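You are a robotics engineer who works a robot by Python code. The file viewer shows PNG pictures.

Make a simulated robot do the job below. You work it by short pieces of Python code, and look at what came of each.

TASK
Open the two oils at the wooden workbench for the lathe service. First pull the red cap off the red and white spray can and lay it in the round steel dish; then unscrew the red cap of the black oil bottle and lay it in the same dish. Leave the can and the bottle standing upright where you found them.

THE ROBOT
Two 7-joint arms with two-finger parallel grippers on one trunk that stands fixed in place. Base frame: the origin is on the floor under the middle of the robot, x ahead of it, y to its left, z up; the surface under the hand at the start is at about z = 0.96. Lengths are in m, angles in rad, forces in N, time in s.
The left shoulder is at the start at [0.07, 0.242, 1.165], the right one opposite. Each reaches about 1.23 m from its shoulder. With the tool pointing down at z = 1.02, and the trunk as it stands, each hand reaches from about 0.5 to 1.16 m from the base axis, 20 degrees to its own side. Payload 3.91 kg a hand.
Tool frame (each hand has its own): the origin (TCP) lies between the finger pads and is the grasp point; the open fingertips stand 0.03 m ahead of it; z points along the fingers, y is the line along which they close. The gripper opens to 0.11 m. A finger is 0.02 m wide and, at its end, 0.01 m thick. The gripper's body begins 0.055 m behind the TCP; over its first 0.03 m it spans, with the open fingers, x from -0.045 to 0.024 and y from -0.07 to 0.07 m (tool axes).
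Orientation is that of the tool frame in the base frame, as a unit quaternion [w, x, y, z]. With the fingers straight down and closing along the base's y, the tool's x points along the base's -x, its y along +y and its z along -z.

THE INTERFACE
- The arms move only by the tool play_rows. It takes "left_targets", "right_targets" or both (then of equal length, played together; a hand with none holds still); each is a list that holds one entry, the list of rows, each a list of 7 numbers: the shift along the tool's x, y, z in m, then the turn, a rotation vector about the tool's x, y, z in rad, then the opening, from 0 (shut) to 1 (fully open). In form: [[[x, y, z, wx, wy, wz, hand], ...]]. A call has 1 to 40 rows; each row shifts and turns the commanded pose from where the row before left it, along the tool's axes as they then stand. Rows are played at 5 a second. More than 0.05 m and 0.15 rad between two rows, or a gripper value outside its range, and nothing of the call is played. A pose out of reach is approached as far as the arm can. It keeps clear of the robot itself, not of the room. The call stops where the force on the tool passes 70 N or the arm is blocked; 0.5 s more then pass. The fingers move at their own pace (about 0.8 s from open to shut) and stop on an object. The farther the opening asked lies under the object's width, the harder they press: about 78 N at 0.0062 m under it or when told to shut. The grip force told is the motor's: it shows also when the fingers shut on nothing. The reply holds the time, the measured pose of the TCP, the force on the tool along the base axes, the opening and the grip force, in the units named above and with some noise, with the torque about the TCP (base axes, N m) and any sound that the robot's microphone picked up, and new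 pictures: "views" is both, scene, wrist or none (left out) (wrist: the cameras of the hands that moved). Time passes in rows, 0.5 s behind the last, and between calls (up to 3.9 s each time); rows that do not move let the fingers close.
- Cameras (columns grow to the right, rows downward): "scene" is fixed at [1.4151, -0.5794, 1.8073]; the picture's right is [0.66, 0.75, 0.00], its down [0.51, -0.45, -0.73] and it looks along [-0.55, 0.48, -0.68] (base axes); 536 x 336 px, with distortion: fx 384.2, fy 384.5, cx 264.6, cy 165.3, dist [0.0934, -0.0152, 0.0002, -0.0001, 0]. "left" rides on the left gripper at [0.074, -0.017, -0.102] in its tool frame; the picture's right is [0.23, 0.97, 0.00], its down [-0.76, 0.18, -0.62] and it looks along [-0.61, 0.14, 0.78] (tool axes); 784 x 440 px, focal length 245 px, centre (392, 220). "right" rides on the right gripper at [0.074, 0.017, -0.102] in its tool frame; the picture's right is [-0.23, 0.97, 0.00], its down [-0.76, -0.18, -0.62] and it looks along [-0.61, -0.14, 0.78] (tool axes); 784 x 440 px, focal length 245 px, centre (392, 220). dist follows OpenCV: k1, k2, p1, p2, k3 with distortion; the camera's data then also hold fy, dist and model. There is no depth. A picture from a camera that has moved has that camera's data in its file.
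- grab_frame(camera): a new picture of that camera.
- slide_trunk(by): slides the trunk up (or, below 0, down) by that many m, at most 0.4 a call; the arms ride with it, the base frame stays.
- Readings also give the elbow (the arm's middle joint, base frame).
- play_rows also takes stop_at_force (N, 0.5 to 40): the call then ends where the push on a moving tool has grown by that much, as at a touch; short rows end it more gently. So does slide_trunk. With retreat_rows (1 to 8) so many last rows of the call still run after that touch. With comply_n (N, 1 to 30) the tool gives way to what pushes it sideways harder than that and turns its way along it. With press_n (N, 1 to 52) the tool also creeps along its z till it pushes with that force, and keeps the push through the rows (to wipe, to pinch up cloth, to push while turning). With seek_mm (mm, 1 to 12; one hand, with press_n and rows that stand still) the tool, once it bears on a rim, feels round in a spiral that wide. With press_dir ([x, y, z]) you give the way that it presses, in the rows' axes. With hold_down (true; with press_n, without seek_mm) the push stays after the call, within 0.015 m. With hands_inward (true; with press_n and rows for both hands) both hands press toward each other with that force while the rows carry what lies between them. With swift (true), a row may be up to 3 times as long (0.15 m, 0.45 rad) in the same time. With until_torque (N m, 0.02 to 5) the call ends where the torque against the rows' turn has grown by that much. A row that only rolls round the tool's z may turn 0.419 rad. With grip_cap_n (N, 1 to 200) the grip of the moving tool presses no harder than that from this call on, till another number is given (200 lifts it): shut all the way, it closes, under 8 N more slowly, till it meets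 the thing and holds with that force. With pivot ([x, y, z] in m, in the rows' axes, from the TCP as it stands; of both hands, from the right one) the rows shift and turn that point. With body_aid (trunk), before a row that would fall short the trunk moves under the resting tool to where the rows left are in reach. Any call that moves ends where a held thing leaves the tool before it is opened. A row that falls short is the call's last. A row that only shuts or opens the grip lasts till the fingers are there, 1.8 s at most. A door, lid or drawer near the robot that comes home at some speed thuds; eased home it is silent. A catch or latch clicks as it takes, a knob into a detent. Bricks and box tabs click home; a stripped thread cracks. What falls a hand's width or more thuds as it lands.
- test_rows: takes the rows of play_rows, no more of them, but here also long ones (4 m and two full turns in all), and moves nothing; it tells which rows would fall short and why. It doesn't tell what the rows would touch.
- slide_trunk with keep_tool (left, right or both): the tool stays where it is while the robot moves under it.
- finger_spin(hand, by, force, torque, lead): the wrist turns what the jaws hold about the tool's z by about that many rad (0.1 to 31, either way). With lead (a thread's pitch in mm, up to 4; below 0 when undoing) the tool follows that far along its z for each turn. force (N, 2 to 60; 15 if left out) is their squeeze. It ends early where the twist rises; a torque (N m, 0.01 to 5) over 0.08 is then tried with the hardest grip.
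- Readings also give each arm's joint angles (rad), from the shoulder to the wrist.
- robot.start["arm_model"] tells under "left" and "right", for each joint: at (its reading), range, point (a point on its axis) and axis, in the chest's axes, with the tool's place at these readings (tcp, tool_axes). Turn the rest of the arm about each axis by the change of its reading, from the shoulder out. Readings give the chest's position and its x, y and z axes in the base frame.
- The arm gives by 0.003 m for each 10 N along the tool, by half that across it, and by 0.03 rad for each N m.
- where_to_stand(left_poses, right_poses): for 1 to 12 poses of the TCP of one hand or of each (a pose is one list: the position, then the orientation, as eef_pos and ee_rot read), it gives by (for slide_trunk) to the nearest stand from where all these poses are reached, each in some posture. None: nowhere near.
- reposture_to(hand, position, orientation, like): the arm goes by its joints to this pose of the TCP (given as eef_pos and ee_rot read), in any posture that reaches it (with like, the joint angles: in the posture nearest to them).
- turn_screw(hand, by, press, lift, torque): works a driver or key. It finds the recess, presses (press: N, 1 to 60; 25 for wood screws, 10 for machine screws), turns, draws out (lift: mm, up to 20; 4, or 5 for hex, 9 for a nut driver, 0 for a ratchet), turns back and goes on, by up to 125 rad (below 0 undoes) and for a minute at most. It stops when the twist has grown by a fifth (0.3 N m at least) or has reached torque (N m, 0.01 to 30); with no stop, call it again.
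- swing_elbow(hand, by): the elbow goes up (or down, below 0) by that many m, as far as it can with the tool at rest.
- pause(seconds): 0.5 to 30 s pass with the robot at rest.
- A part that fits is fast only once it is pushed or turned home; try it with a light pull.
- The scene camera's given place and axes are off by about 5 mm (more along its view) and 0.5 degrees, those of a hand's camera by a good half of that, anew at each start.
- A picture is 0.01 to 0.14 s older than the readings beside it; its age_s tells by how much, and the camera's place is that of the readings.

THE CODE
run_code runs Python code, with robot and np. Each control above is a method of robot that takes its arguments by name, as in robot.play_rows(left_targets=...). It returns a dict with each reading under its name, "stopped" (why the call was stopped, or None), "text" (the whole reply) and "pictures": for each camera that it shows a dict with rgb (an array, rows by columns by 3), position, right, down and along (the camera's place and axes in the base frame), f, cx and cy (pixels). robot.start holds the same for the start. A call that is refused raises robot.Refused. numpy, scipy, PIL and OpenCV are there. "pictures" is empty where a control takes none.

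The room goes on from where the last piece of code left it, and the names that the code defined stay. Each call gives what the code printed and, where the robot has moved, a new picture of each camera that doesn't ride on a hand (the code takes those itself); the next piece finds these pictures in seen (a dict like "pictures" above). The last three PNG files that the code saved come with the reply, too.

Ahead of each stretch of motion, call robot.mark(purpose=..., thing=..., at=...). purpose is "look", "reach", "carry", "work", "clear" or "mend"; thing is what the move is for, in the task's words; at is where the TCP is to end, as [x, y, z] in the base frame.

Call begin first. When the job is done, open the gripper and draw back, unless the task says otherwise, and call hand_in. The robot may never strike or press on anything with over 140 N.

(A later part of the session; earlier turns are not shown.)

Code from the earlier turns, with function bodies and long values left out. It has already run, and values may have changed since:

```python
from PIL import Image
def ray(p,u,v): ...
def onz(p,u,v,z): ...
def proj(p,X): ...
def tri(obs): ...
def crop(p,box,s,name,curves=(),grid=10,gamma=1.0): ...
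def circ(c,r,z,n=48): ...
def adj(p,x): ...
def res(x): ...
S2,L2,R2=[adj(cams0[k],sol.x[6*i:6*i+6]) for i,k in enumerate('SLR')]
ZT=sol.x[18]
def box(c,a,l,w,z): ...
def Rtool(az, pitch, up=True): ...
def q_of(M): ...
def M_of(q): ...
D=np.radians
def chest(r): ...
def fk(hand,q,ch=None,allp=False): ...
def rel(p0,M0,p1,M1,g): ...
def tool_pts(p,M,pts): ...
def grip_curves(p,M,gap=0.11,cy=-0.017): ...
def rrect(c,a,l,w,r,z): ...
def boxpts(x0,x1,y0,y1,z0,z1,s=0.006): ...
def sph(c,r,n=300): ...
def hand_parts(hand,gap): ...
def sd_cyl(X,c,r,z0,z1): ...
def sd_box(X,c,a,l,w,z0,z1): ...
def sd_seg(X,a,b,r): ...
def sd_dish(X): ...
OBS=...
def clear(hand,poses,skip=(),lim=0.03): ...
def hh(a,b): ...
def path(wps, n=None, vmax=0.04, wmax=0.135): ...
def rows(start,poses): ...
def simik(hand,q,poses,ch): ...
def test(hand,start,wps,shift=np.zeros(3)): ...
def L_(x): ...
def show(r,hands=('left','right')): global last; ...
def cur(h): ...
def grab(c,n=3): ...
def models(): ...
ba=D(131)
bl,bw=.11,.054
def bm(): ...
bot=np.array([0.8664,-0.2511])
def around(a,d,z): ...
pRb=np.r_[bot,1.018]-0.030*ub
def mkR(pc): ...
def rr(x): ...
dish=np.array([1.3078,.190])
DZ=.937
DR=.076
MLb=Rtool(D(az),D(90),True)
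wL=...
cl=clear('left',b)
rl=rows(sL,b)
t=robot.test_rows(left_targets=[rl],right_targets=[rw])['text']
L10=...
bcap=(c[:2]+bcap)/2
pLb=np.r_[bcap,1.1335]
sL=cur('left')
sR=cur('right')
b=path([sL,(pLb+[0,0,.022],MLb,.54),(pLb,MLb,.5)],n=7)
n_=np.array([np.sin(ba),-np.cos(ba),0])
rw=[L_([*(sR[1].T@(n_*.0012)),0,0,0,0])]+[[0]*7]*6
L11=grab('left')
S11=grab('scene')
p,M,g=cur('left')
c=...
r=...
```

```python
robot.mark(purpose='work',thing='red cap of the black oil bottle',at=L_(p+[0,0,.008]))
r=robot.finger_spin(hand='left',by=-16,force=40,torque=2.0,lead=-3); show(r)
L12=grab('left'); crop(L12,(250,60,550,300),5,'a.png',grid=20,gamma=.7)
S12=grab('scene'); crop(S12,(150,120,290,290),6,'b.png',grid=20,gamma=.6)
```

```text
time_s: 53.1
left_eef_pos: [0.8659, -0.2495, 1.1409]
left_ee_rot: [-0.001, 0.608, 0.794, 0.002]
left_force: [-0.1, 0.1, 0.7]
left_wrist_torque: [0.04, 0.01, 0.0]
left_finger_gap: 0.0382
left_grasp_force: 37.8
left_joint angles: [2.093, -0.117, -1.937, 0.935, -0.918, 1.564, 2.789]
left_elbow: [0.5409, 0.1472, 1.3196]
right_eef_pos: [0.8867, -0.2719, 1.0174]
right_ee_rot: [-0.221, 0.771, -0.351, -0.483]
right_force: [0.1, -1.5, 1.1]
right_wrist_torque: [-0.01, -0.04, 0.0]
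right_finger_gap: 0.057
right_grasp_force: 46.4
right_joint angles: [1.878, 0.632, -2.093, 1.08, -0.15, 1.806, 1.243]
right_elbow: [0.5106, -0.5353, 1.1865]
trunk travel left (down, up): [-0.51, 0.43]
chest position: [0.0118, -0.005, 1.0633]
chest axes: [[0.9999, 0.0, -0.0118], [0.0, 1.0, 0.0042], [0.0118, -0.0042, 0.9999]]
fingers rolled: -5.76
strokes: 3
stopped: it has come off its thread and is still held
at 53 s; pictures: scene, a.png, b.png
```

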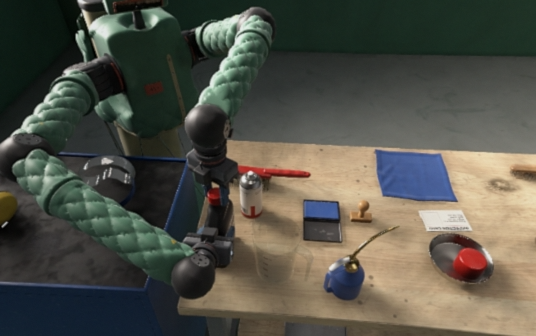

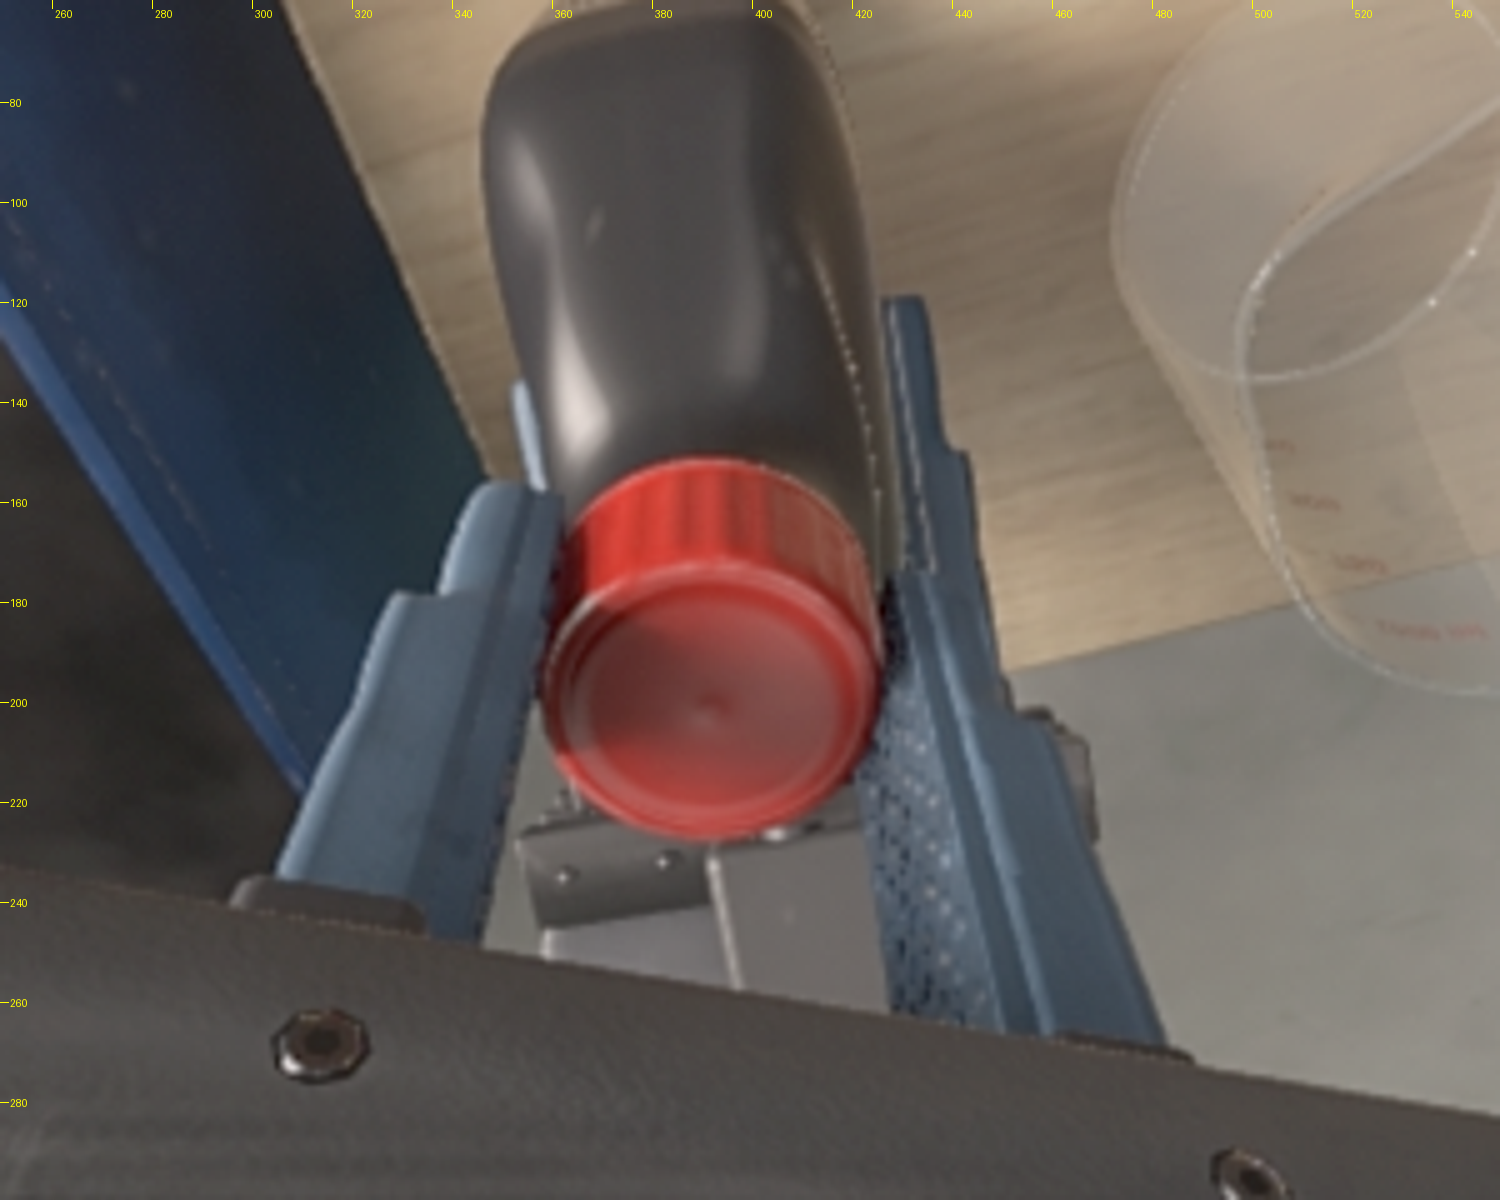

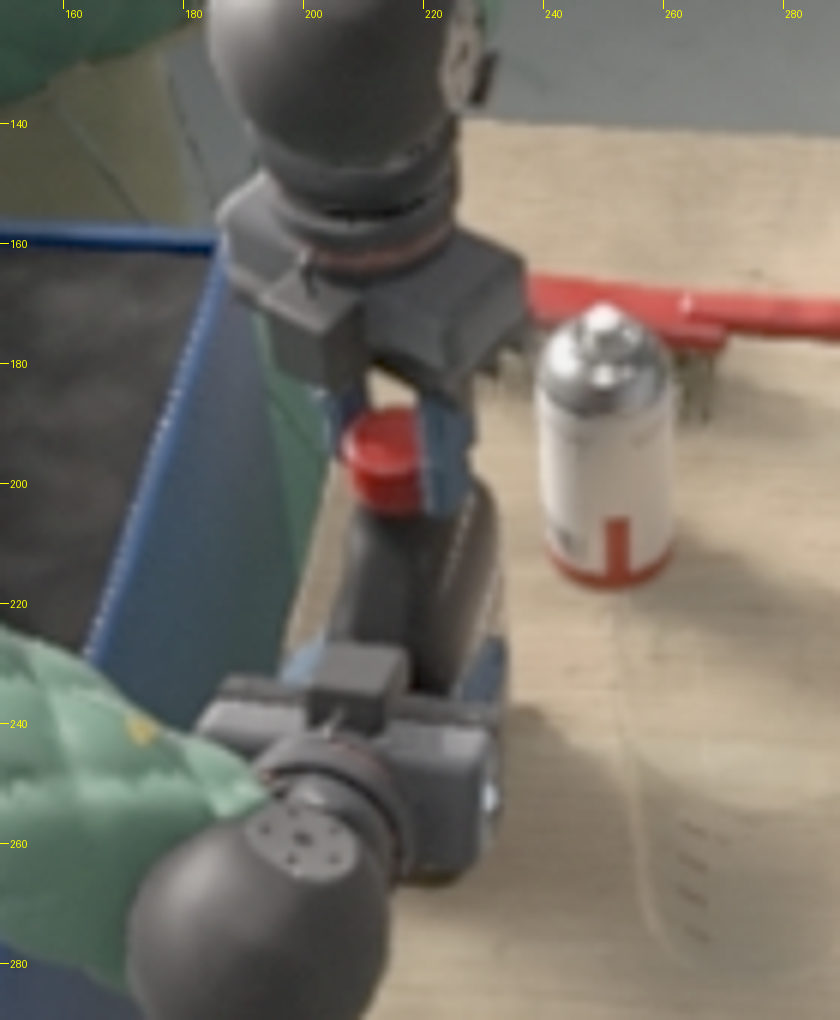

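```python
p,M,g=cur('left')
robot.mark(purpose='carry',thing='red cap of the black oil bottle',at=L_(p+[0,0,.032]))
r=robot.play_rows(left_targets=[[L_([*(M.T@[0,0,d]),0,0,0,0]) for d in(.003,.004,.005,.005,.005,.005,.005)]],stop_at_force=15,grip_cap_n=35,views='none'); show(r)
L13=grab('left'); crop(L13,(250,60,550,300),5,'a.png',grid=20,gamma=.7)
S13=grab('scene'); crop(S13,(150,120,290,290),6,'b.png',grid=20,gamma=.6)
```

```text
time_s: 55.0
left_eef_pos: [0.8666, -0.2493, 1.1742]
left_ee_rot: [-0.001, 0.608, 0.794, 0.002]
left_force: [0.4, 0.1, -0.6]
left_wrist_torque: [-0.02, -0.03, 0.01]
left_finger_gap: 0.0382
left_grasp_force: 37.2
left_joint angles: [2.115, -0.129, -1.922, 0.887, -0.908, 1.611, 2.77]
left_elbow: [0.5323, 0.1371, 1.329]
right_eef_pos: [0.8866, -0.2719, 1.0174]
right_ee_rot: [-0.222, 0.771, -0.352, -0.483]
right_force: [-0.1, -1.1, 0.5]
right_wrist_torque: [-0.05, -0.07, 0.01]
right_finger_gap: 0.057
right_grasp_force: 46.1
right_joint angles: [1.878, 0.632, -2.093, 1.08, -0.15, 1.806, 1.243]
right_elbow: [0.5106, -0.5353, 1.1865]
left joints allow a turn about the tool's z of: [5.76, -0.349]
trunk travel left (down, up): [-0.51, 0.43]
chest position: [0.0117, -0.005, 1.0633]
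chest axes: [[0.9999, 0.0001, -0.0117], [0.0, 1.0, 0.0043], [0.0117, -0.0043, 0.9999]]
at 55 s; pictures: scene, a.png, b.png
```

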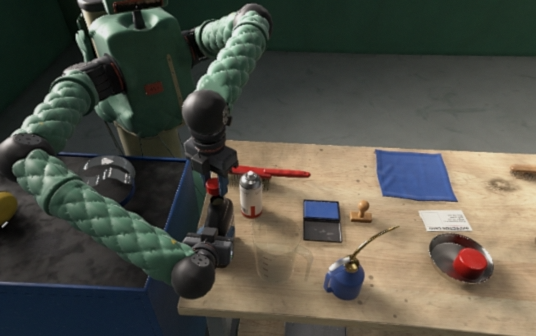

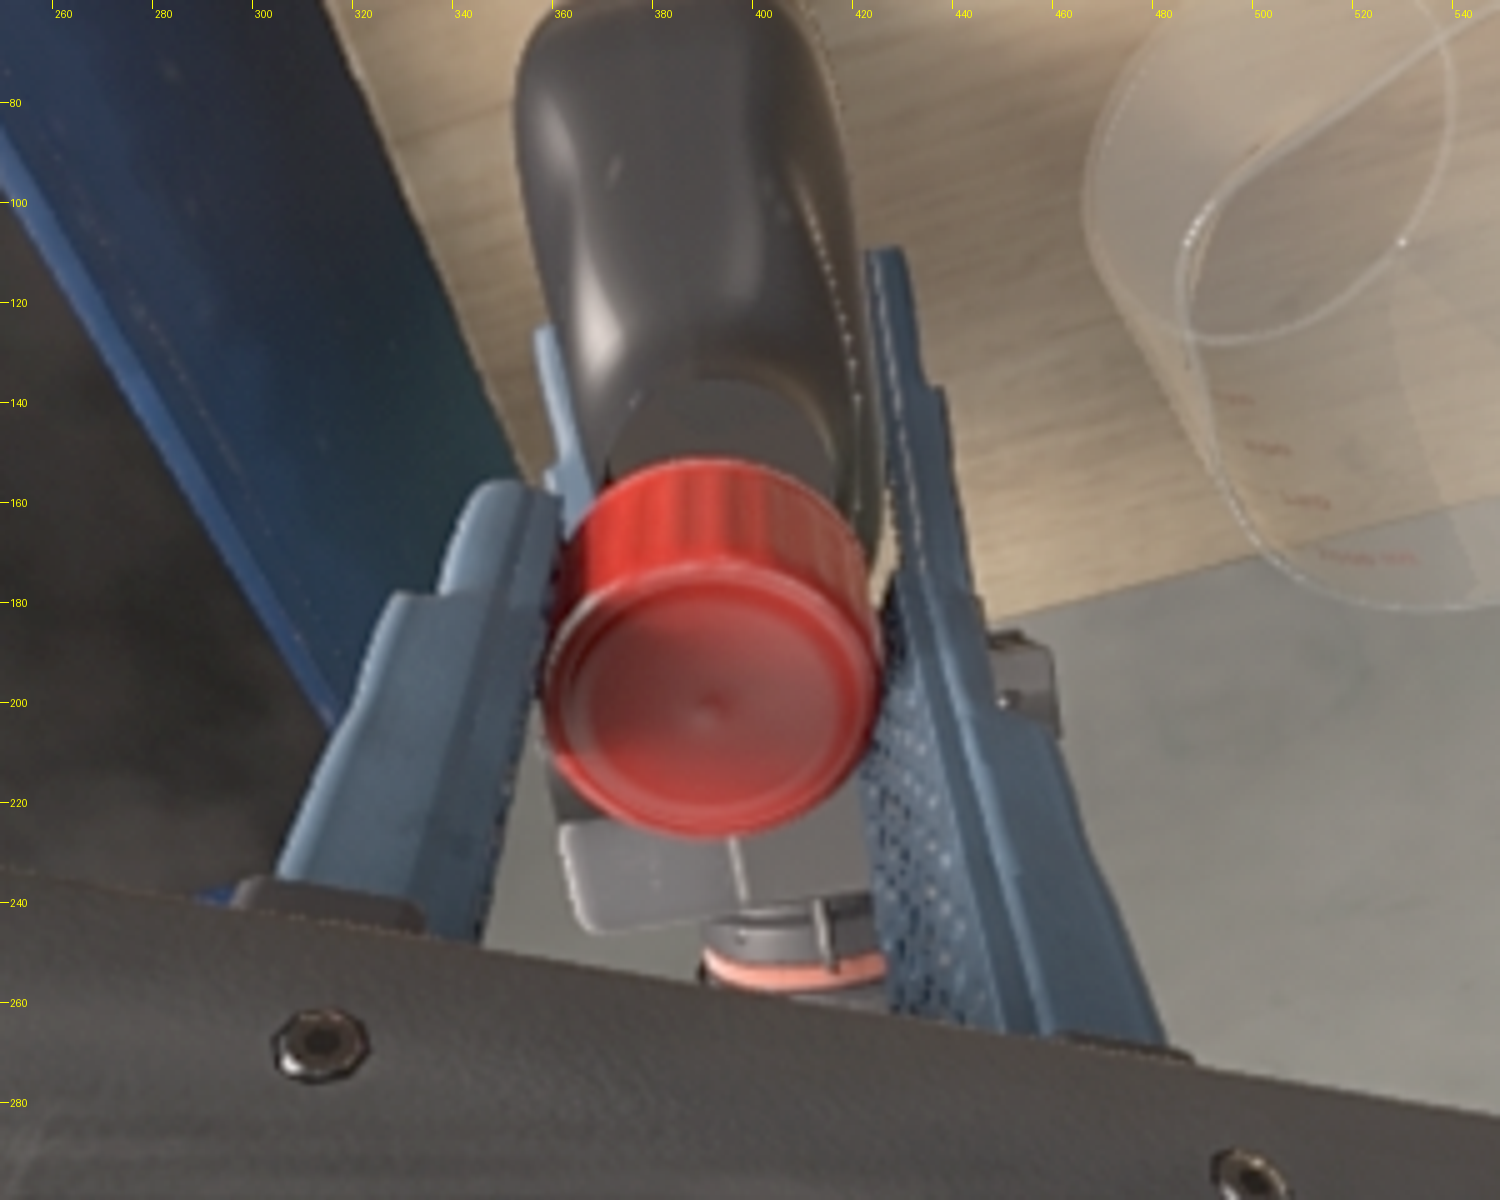

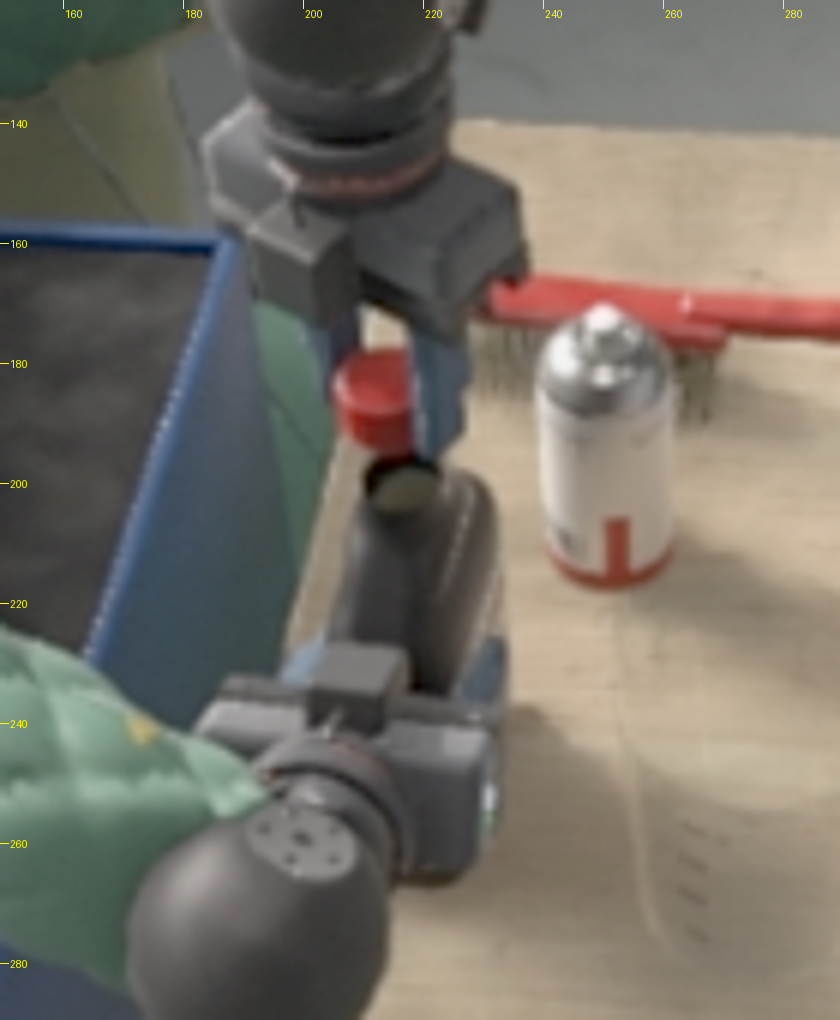

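```python
FZ=0.904
def sd_dish(X):
    Q=np.stack([np.linalg.norm(X[:,:2]-dish,axis=1),X[:,2]],1); return sd_seg(Q,[.067,ZT],[.074,DZ-.001],0.002)
OBS['dish']=sd_dish
cap2=np.vstack([circ([0,0],.0195,z) for z in np.linspace(.009,.033,7)])
sL=cur('left')
def wl(pf,pitch):
    Mf=Rtool(D(-3),D(pitch),True)
    return [(sL[0],sL[1],0),(np.array([.90,-.18,1.20]),Rtool(D(78),D(88),True),0),(np.array([1.05,.07,1.16]),Rtool(D(22),D(68),True),0),(np.array([1.20,.18,1.05]),Rtool(D(0),D(pitch+4),True),0),(pf+[0,0,.03],Mf,0),(pf,Mf,0)]
for pitch in(30,35,40,43,46):
    for x in(1.245,1.25,1.255,1.26,1.265):
        M=Rtool(D(-3),D(pitch),True); X=cap2@M.T; i=X[:,2].argmin()
        pf=np.array([x,.19,FZ-X[i,2]+.004])
        print(pitch,pf,'edge',round(x+X[i,0],3),'wall',round(sd_dish(pf+X).min(),4),'spray',round(OBS['spraycap'](pf+X).min(),4),{k[0]+k[1]:v[0] for k,v in clear('left',[(pf,M,.43)],lim=.015).items()},test('left',sL,wl(pf,pitch)[1:])[:100])
```

```text
30 [1.245  0.19   0.9414] edge 1.264 wall 0.0043 spray 0.0143 {'fingdish': -0.0019} every row is in reach
30 [1.25   0.19   0.9414] edge 1.269 wall 0.0092 spray 0.0093 {'fingdish': -0.0018} every row is in reach
30 [1.255  0.19   0.9414] edge 1.274 wall 0.0142 spray 0.0043 {'fingdish': -0.002, 'fingspraycap': 0.0142} every row is in reach
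30 [1.26   0.19   0.9414] edge 1.279 wall 0.0191 spray -0.0007 {'fingdish': -0.0003, 'fingspraycap': 0.0097} every row is in reach
30 [1.265  0.19   0.9414] edge 1.284 wall 0.024 spray -0.0057 {'fingdish': 0.0014, 'fingspraycap': 0.0053} every row is in reach
35 [1.245  0.19   0.9429] edge 1.261 wall 0.0028 spray 0.0144 {'fingdish': -0.0019} every row is in reach
35 [1.25   0.19   0.9429] edge 1.266 wall 0.0077 spray 0.0094 {'fingdish': -0.0019} every row is in reach
35 [1.255  0.19   0.9429] edge 1.271 wall 0.0127 spray 0.0044 {'fingdish': -0.0018, 'fingspraycap': 0.0149} every row is in reach
35 [1.26   0.19   0.9429] edge 1.276 wall 0.0176 spray -0.0006 {'fingdish': 0.0004, 'fingspraycap': 0.0103} every row is in reach
35 [1.265  0.19   0.9429] edge 1.281 wall 0.0225 spray -0.0056 {'fingdish': 0.0032, 'fingspraycap': 0.0059} every row is in reach
40 [1.245  0.19   0.9441] edge 1.258 wall 0.0013 spray 0.0148 {'fingdish': -0.0019} every row is in reach
40 [1.25   0.19   0.9441] edge 1.263 wall 0.0062 spray 0.0098 {'fingdish': -0.0016} every row is in reach
40 [1.255  0.19   0.9441] edge 1.268 wall 0.0112 spray 0.0048 {'fingdish': -0.0003} every row is in reach
40 [1.26   0.19   0.9441] edge 1.273 wall 0.0161 spray -0.0002 {'fingdish': 0.002, 'fingspraycap': 0.0111} left hand would fall short: row 4, 5 (row 4: the arm is stretched; short by 0.003 m and 0.0 rad; ano
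40 [1.265  0.19   0.9441] edge 1.278 wall 0.021 spray -0.0052 {'fingdish': 0.0048, 'fingspraycap': 0.0067} left hand would fall short: row 4, 5 (row 4: the arm is stretched; short by 0.014 m and 0.017 rad; n
43 [1.245  0.19   0.9448] edge 1.256 wall 0.0004 spray 0.0152 {'fingdish': -0.0019} every row is in reach
43 [1.25   0.19   0.9448] edge 1.261 wall 0.0053 spray 0.0102 {'fingdish': -0.0017} every row is in reach
43 [1.255  0.19   0.9448] edge 1.266 wall 0.0103 spray 0.0052 {'fingdish': -0.0005} left hand would fall short: row 4, 5 (row 4: the arm is stretched; short by 0.009 m and 0.0 rad; no 
43 [1.26   0.19   0.9448] edge 1.271 wall 0.0152 spray 0.0002 {'fingdish': 0.0023, 'fingspraycap': 0.0117} left hand would fall short: row 4, 5 (row 4: the arm is stretched; short by 0.017 m and 0.017 rad; n
43 [1.265  0.19   0.9448] edge 1.276 wall 0.0201 spray -0.0048 {'fingdish': 0.0055, 'fingspraycap': 0.0073} left hand would fall short: row 4, 5 (row 4: the arm is stretched; short by 0.025 m and 0.017 rad; n
46 [1.245  0.19   0.9453] edge 1.254 wall -0.0005 spray 0.0157 {'fingdish': -0.0019} every row is in reach
46 [1.25   0.19   0.9453] edge 1.259 wall 0.0045 spray 0.0107 {'fingdish': -0.0012} left hand would fall short: row 4, 5 (row 4: the arm is stretched; short by 0.012 m and 0.017 rad; n
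46 [1.255  0.19   0.9453] edge 1.264 wall 0.0094 spray 0.0057 {'fingdish': -0.0005} left hand would fall short: row 4, 5 (row 4: the arm is stretched; short by 0.024 m and 0.017 rad; n
46 [1.26   0.19   0.9453] edge 1.269 wall 0.0143 spray 0.0007 {'fingdish': 0.0029, 'fingspraycap': 0.0124} left hand would fall short: row 4, 5 (row 4: the arm is stretched; short by 0.033 m and 0.035 rad; n
46 [1.265  0.19   0.9453] edge 1.274 wall 0.0192 spray -0.0043 {'fingdish': 0.0062, 'fingspraycap': 0.0079} left hand would fall short: row 4, 5 (row 4: the arm is stretched; short by 0.043 m and 0.035 rad; n
at 55 s; pictures: scene
```

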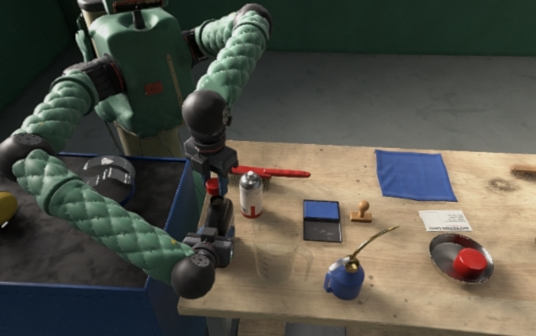

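```python
sL=cur('left'); sR=cur('right')
pf=np.array([1.256,.19,.947]); Mf=Rtool(D(-3),D(39),True)
w=wl(pf,39)[:4]+[(pf+[-.004,0,.042],Mf,0)]
b=path(w,n=23)
o=(sR[0],sR[1],.8)
a=[o]*4+path([o,(around(130,.06,1.035),Rtool(D(126),D(26),False),.92),(around(123,.10,1.06),Rtool(D(113),D(26),False),1),(around(108,.185,1.15),Rtool(D(90),D(35),False),1)],n=13)
a+=[a[-1]]*(len(b)-len(a))
cl,cr=clear('left',b),clear('right',a); print(cl,cr,min(hh(x,y) for x,y in zip(b,a)))
print('cap',min(min(f(p+cap2@M.T).min() for f in OBS.values()) for p,M,g in b))
rl,rw=rows(sL,b),rows(sR,a)
t=robot.test_rows(left_targets=[rl],right_targets=[rw])['text']; print(t)
if 'every' in t and min(v[0] for v in [*cl.values(),*cr.values()])>.012:
    robot.mark(purpose='carry',thing='red cap of the black oil bottle',at=L_(pf))
    r=robot.play_rows(left_targets=[rl],right_targets=[rw],views='none'); show(r); print(b[-1][0])
    dm=[(circ(dish,DR,DZ),'lime'),(circ([1.33,.1933],.031,.951),'cyan')]
    L14=grab('left'); crop(L14,(200,0,600,280),4,'a.png',dm,grid=20)
    S14=grab('scene'); crop(S14,(350,160,510,300),7,'b.png',dm,grid=20,gamma=.7)
```

```text
{('fing', 'bottle'): (0.0244, 0), ('fing', 'spraycap'): (0.0285, 22)} {('fing', 'bottle'): (0.0153, 3), ('fing', 'jug'): (0.0231, 3), ('body', 'bottle'): (0.0152, 3), ('body', 'jug'): (0.0277, 0)} 0.08179689327518783
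cap 0.0213187105146464
every row is in reach
time_s: 60.6
left_eef_pos: [1.2526, 0.1899, 0.9871]
left_ee_rot: [0.009, 0.902, -0.022, 0.431]
left_force: [0.8, -0.6, 0.6]
left_wrist_torque: [0.02, 0.01, -0.03]
left_finger_gap: 0.0382
left_grasp_force: 37.4
left_joint angles: [1.709, 0.199, -1.908, 0.531, -1.559, 0.674, 0.415]
left_elbow: [0.6054, 0.3152, 1.1235]
right_eef_pos: [0.9235, -0.4254, 1.1501]
right_ee_rot: [-0.325, 0.629, -0.627, -0.323]
right_force: [0.3, 0.3, 0.6]
right_wrist_torque: [-0.01, -0.01, -0.04]
right_finger_gap: 0.1101
right_grasp_force: 0.1
right_joint angles: [2.105, 0.84, -2.129, 1.098, -0.258, 1.449, 1.681]
right_elbow: [0.4109, -0.6187, 1.2448]
left joints allow a turn about the tool's z of: [3.316, -2.618]
right joints allow a turn about the tool's z of: [1.396, -4.887]
trunk travel left (down, up): [-0.51, 0.43]
chest position: [0.0126, -0.0036, 1.0632]
chest axes: [[0.9999, -0.0001, -0.0123], [0.0001, 1.0, 0.0028], [0.0123, -0.0028, 0.9999]]
[1.252 0.19  0.989]
at 61 s; pictures: scene, a.png, b.png
```

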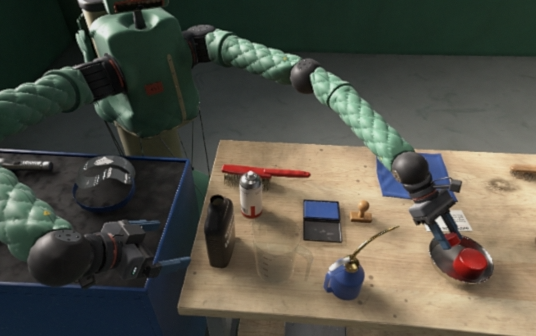

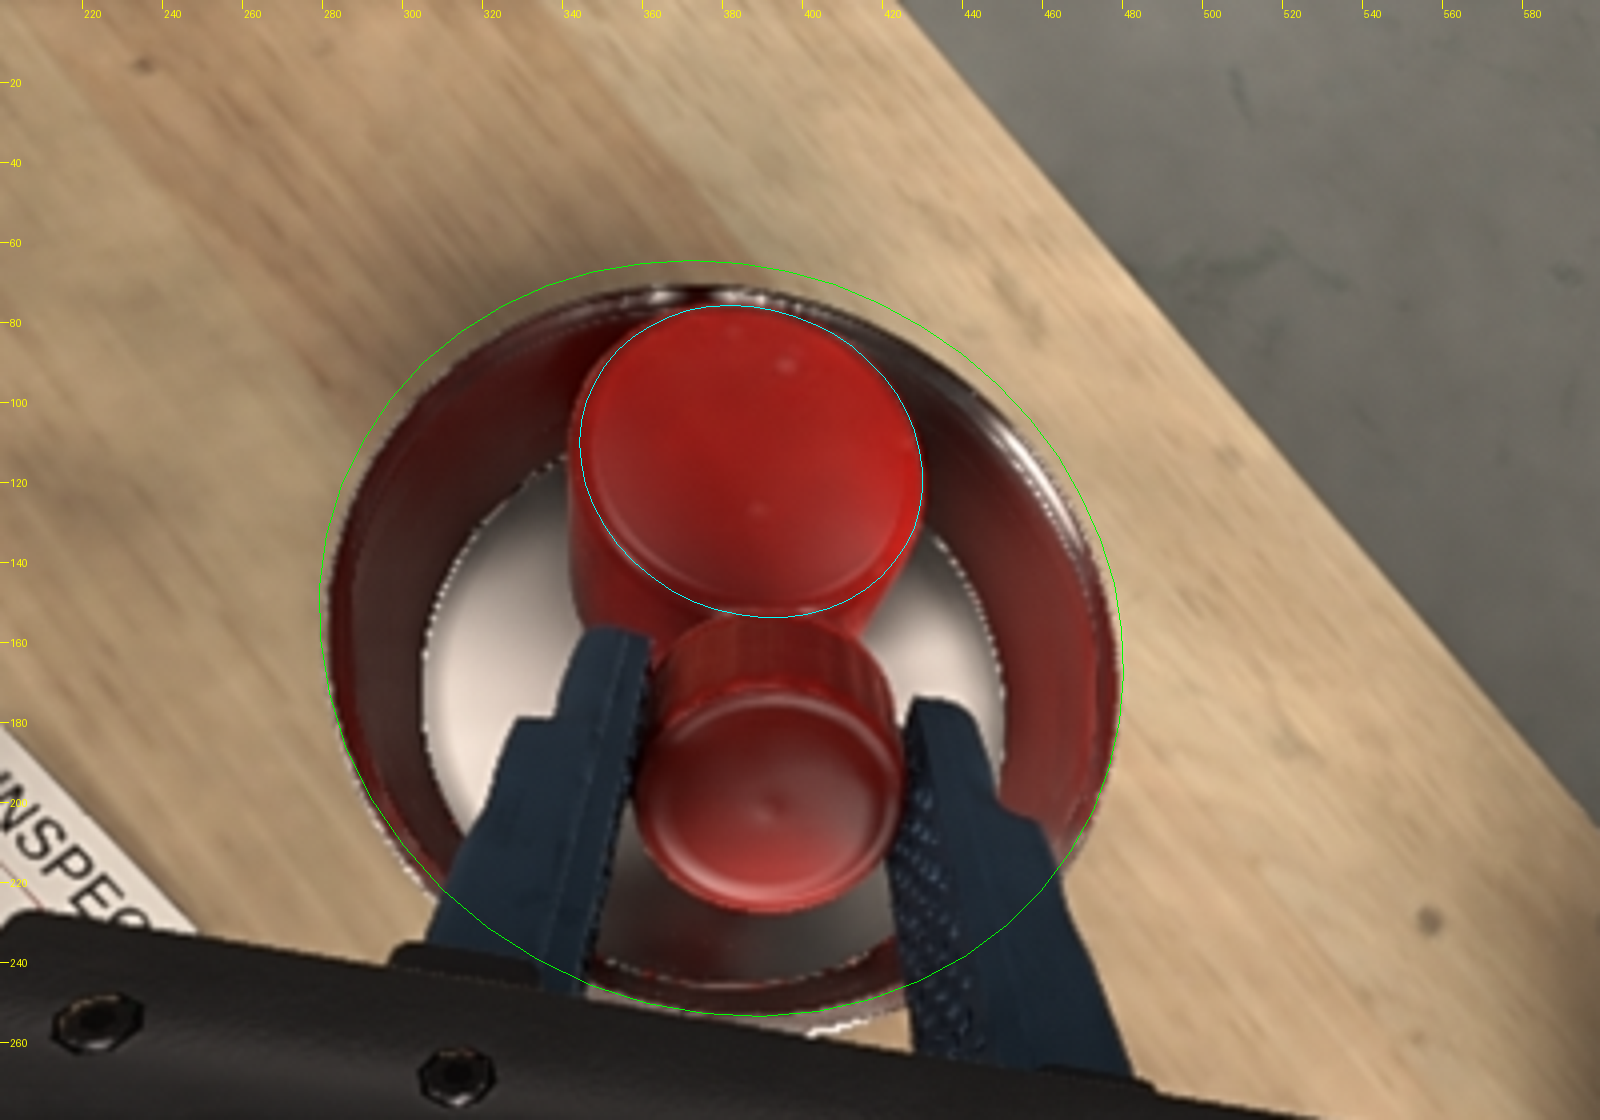

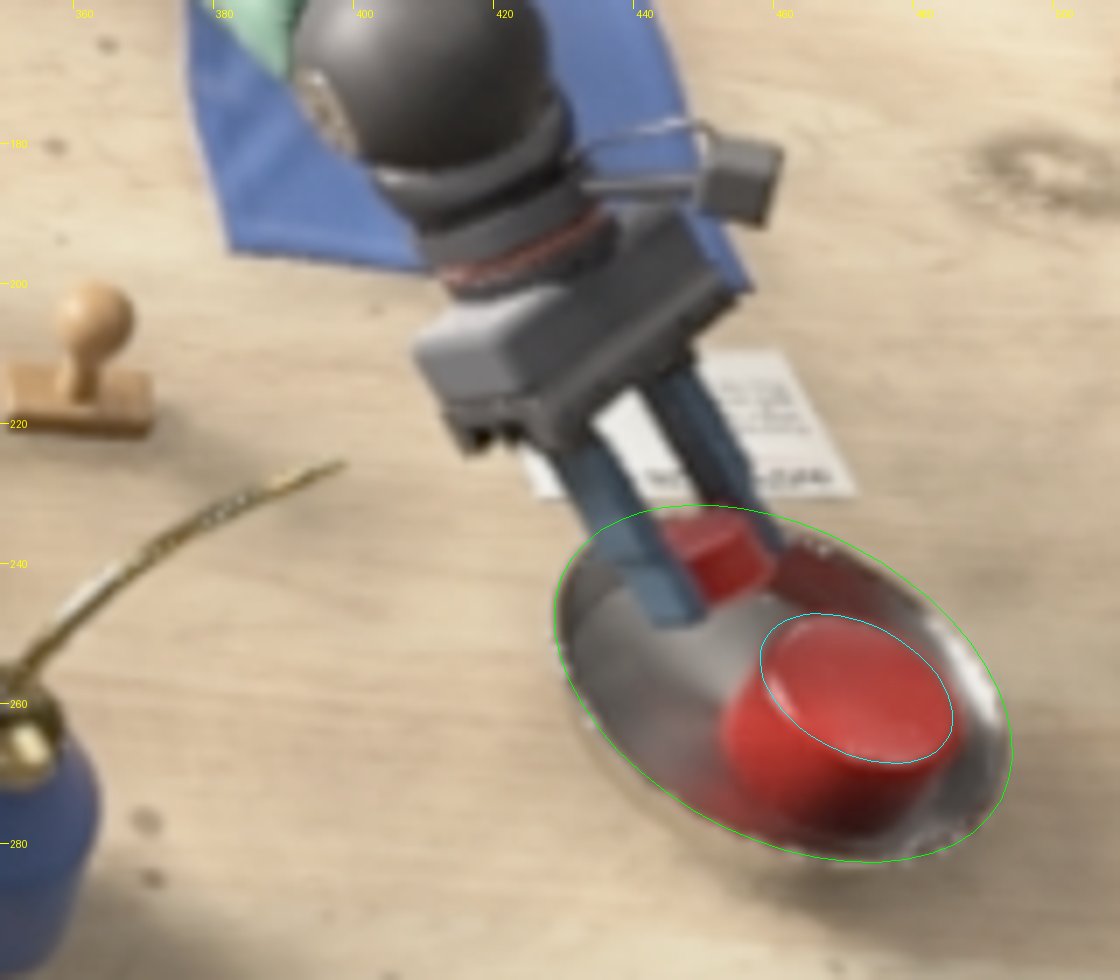

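```python
sL=cur('left'); pf=np.array([1.2555,.19,.9425])
fr=[.1,.22,.34,.46,.58,.7,.8,.87,.92,.96,1]
b=[(sL[0]+(pf-sL[0])*np.array([min(1,f*1.5),f,f]),sL[1],0) for f in fr]
robot.mark(purpose='carry',thing='red cap of the black oil bottle',at=L_(pf))
r=robot.play_rows(left_targets=[rows(sL,b)],stop_at_force=3,views='none'); show(r)
if r['left_eef_pos'][2]<0.955:
    robot.mark(purpose='clear',thing='red cap of the black oil bottle',at=L_(cur('left')[0]))
    r=robot.play_rows(left_targets=[[[0,0,0,0,0,0,.42]]],views='none'); show(r)
L15=grab('left'); crop(L15,(200,0,600,280),4,'a.png',grid=20)
S15=grab('scene'); crop(S15,(350,160,510,300),7,'b.png',grid=20,gamma=.7)
```

```text
time_s: 63.3
left_eef_pos: [1.2558, 0.1909, 0.9471]
left_ee_rot: [0.008, 0.902, -0.021, 0.431]
left_force: [-0.2, -1.0, 1.3]
left_wrist_torque: [-0.07, -0.01, 0.02]
left_finger_gap: 0.0382
left_grasp_force: 37.2
left_joint angles: [1.669, 0.19, -1.911, 0.511, -1.569, 0.637, 0.419]
left_elbow: [0.605, 0.3097, 1.1072]
right_eef_pos: [0.9235, -0.4256, 1.15]
right_ee_rot: [-0.325, 0.629, -0.627, -0.323]
right_force: [-0.6, 0.1, 0.1]
right_wrist_torque: [-0.01, 0.01, 0.03]
right_finger_gap: 0.1101
right_grasp_force: 0.2
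right_joint angles: [2.103, 0.84, -2.129, 1.096, -0.258, 1.449, 1.681]
right_elbow: [0.4109, -0.6187, 1.2448]
left joints allow a turn about the tool's z of: [3.316, -2.618]
trunk travel left (down, up): [-0.51, 0.43]
chest position: [0.0125, -0.0037, 1.0632]
chest axes: [[0.9999, 0.0, -0.0122], [0.0, 1.0, 0.0029], [0.0122, -0.0029, 0.9999]]
stopped in row 10 (left hand): the force on the tool changed by as much as was asked; the commanded pose now lies on the row's line, as far along as the tool got
time_s: 64.5
left_eef_pos: [1.2544, 0.1908, 0.9488]
left_ee_rot: [0.01, 0.903, -0.023, 0.43]
left_force: [-0.5, 0.3, 0.5]
left_mean force: [0.1, -0.05, 0.16]
left_wrist_torque: [0.0, 0.01, -0.01]
left_finger_gap: 0.0461
left_grasp_force: 0.1
left_joint angles: [1.67, 0.194, -1.911, 0.517, -1.571, 0.642, 0.422]
left_elbow: [0.6054, 0.3109, 1.1072]
right_eef_pos: [0.9232, -0.4254, 1.1505]
right_ee_rot: [-0.325, 0.629, -0.627, -0.323]
right_force: [-0.6, 0.2, -0.4]
right_mean force: [0.15, -0.09, 0.11]
right_wrist_torque: [-0.01, 0.02, 0.0]
right_finger_gap: 0.1101
right_grasp_force: 0.0
right_joint angles: [2.105, 0.841, -2.129, 1.098, -0.258, 1.449, 1.681]
right_elbow: [0.4109, -0.6187, 1.2448]
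left joints allow a turn about the tool's z of: [3.316, -2.618]
trunk travel left (down, up): [-0.51, 0.43]
chest position: [0.0124, -0.0035, 1.0632]
chest axes: [[0.9999, 0.0, -0.0121], [0.0, 1.0, 0.0027], [0.0121, -0.0027, 0.9999]]
at 65 s; pictures: scene, a.png, b.png
```

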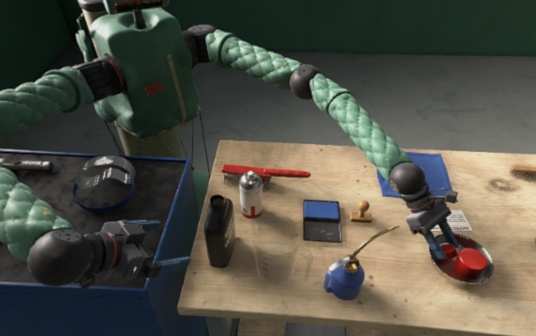

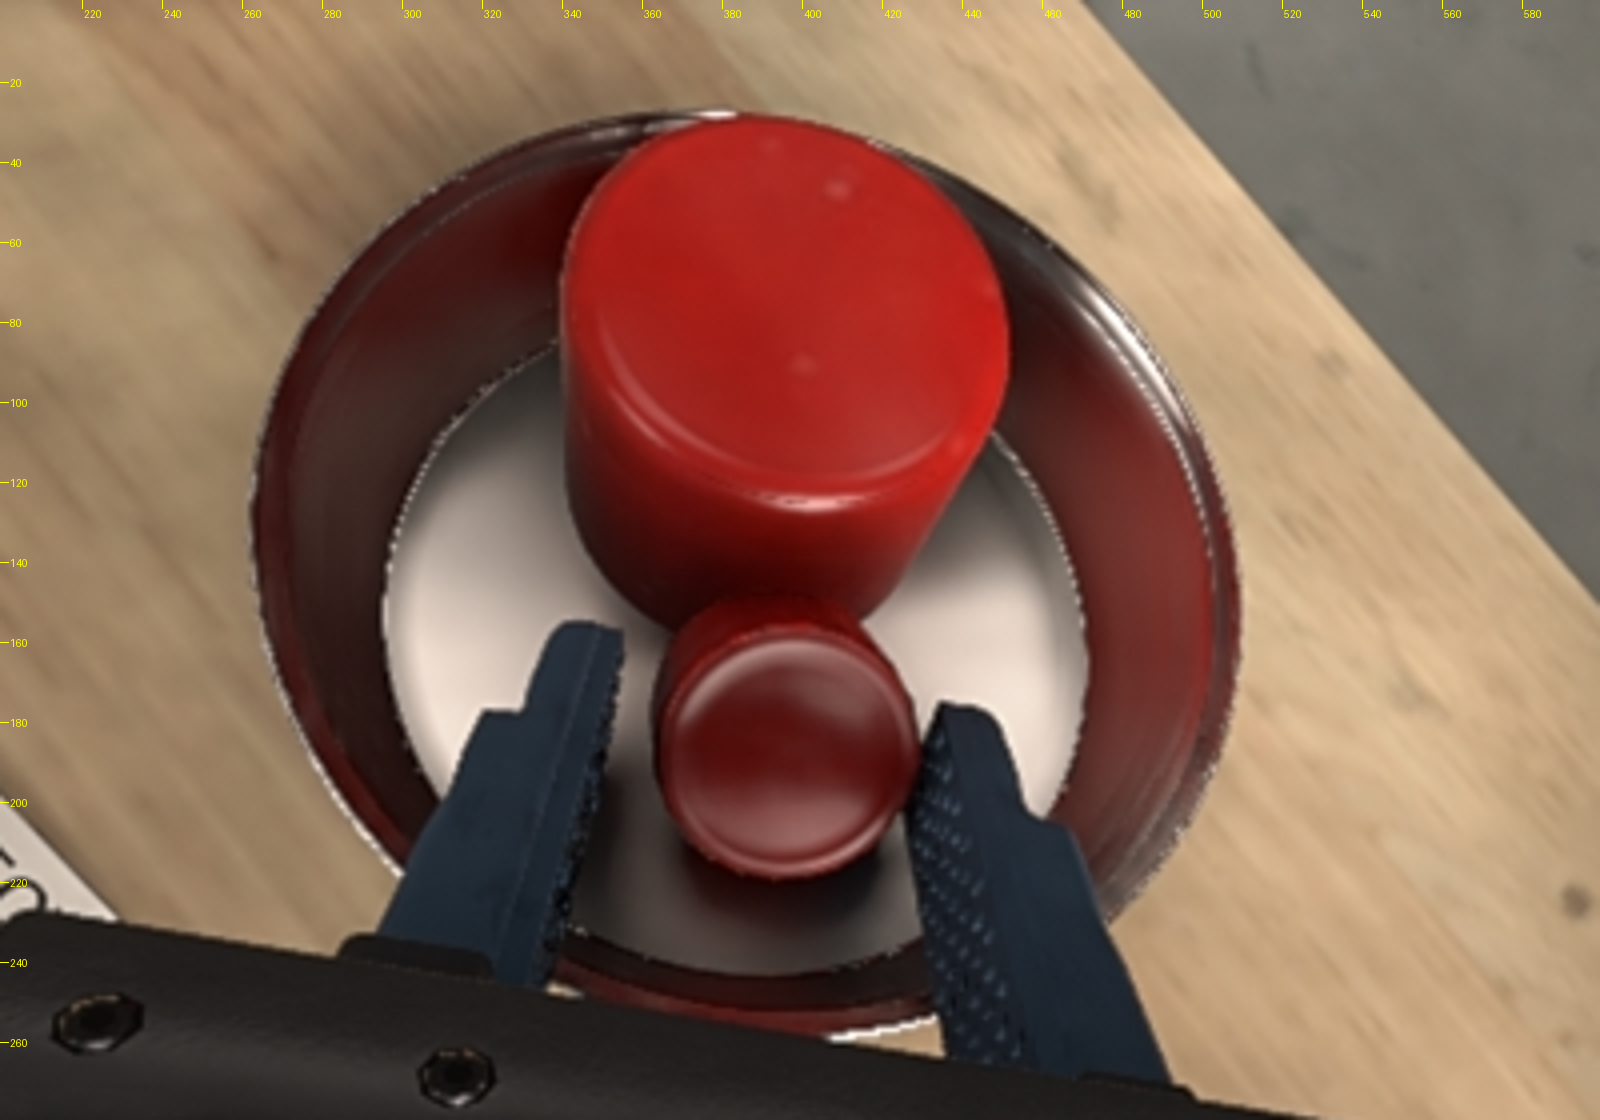

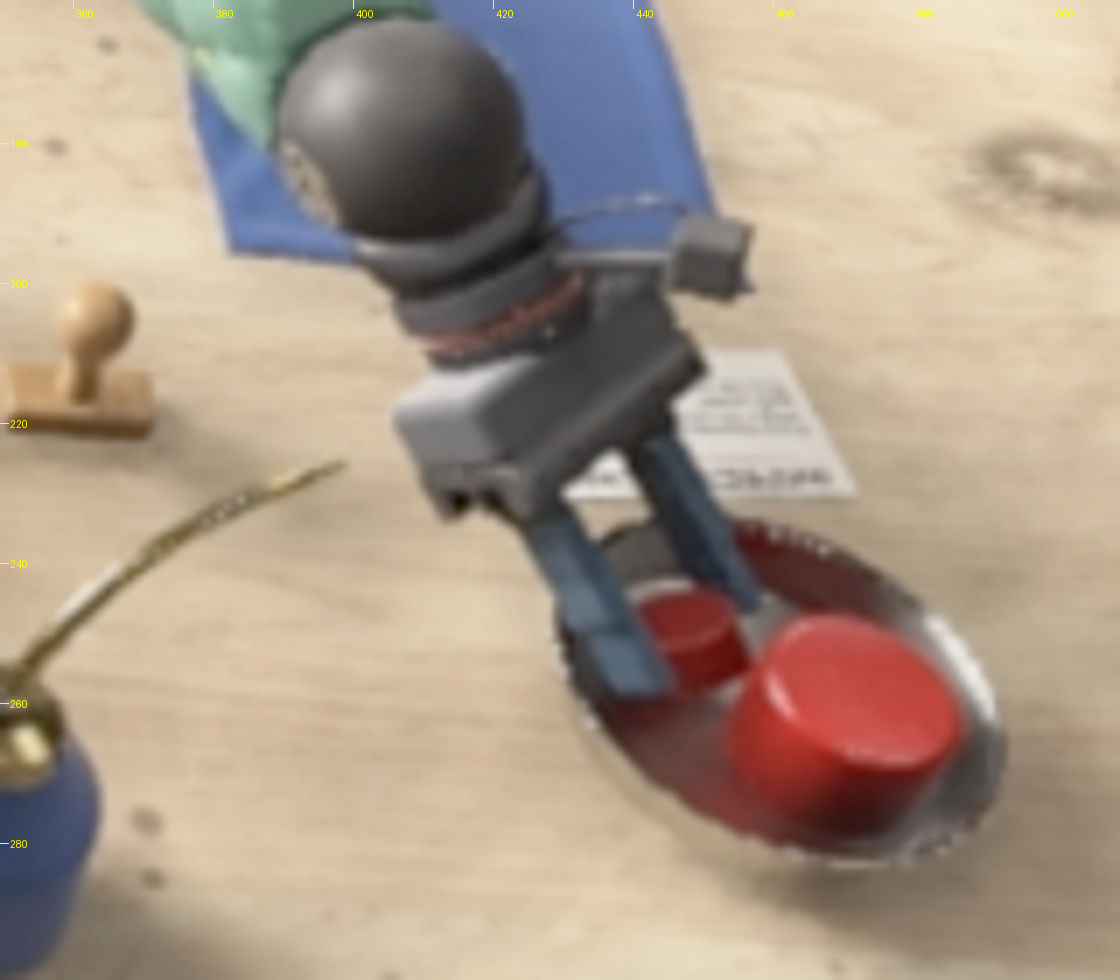

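```python
print('cap2 top',tri([(L15,396.5,187.5),(S15,447.5,247.5)]))
sL=cur('left')
end=np.array([1.15,.2,1.08])
b=path([(sL[0],sL[1],.43),(sL[0]+[-.012,-.001,.035],sL[1],.55),(end,Rtool(D(-3),D(42),True),1)],n=10)
print(clear('left',b))
robot.mark(purpose='clear',thing='round steel dish',at=L_(end))
r=robot.play_rows(left_targets=[rows(sL,b)],views='none'); show(r)
L16=grab('left'); crop(L16,(300,20,480,160),8,'a.png',grid=20,gamma=.8)
S16=grab('scene',6); crop(S16,(410,215,510,300),10,'b.png',grid=20,gamma=.7)
A=np.vstack([S2['rgb'][130:],S16['rgb'][130:]]); Image.fromarray(A).resize((A.shape[1]*3,A.shape[0]*3),Image.BICUBIC).save('c.png')
```

```text
cap2 top (array([1.2716, 0.1871, 0.9364]), [0.0024, 0.0024])
{('fing', 'dish'): (0.0063, 0), ('fing', 'spraycap'): (0.0184, 0)}
time_s: 67.0
left_eef_pos: [1.1485, 0.1996, 1.08]
left_ee_rot: [0.01, 0.913, -0.024, 0.406]
left_force: [-0.2, -0.1, -0.2]
left_wrist_torque: [-0.02, 0.0, 0.02]
left_finger_gap: 0.11
left_grasp_force: 0.0
left_joint angles: [1.925, 0.433, -1.972, 1.051, -1.684, 0.808, 0.712]
left_elbow: [0.5483, 0.4396, 1.2282]
right_eef_pos: [0.9232, -0.4251, 1.1496]
right_ee_rot: [-0.325, 0.629, -0.627, -0.323]
right_force: [-0.4, 0.6, 0.3]
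right_wrist_torque: [0.0, 0.02, -0.02]
right_finger_gap: 0.1101
right_grasp_force: 0.1
right_joint angles: [2.101, 0.84, -2.129, 1.096, -0.258, 1.45, 1.679]
right_elbow: [0.4116, -0.6236, 1.2389]
left joints allow a turn about the tool's z of: [3.665, -2.269]
trunk travel left (down, up): [-0.51, 0.43]
chest position: [0.0135, -0.0028, 1.0636]
chest axes: [[0.9999, 0.0, -0.0116], [0.0, 1.0, 0.0021], [0.0116, -0.0021, 0.9999]]
at 67 s; pictures: scene, a.png, b.png, c.png
```

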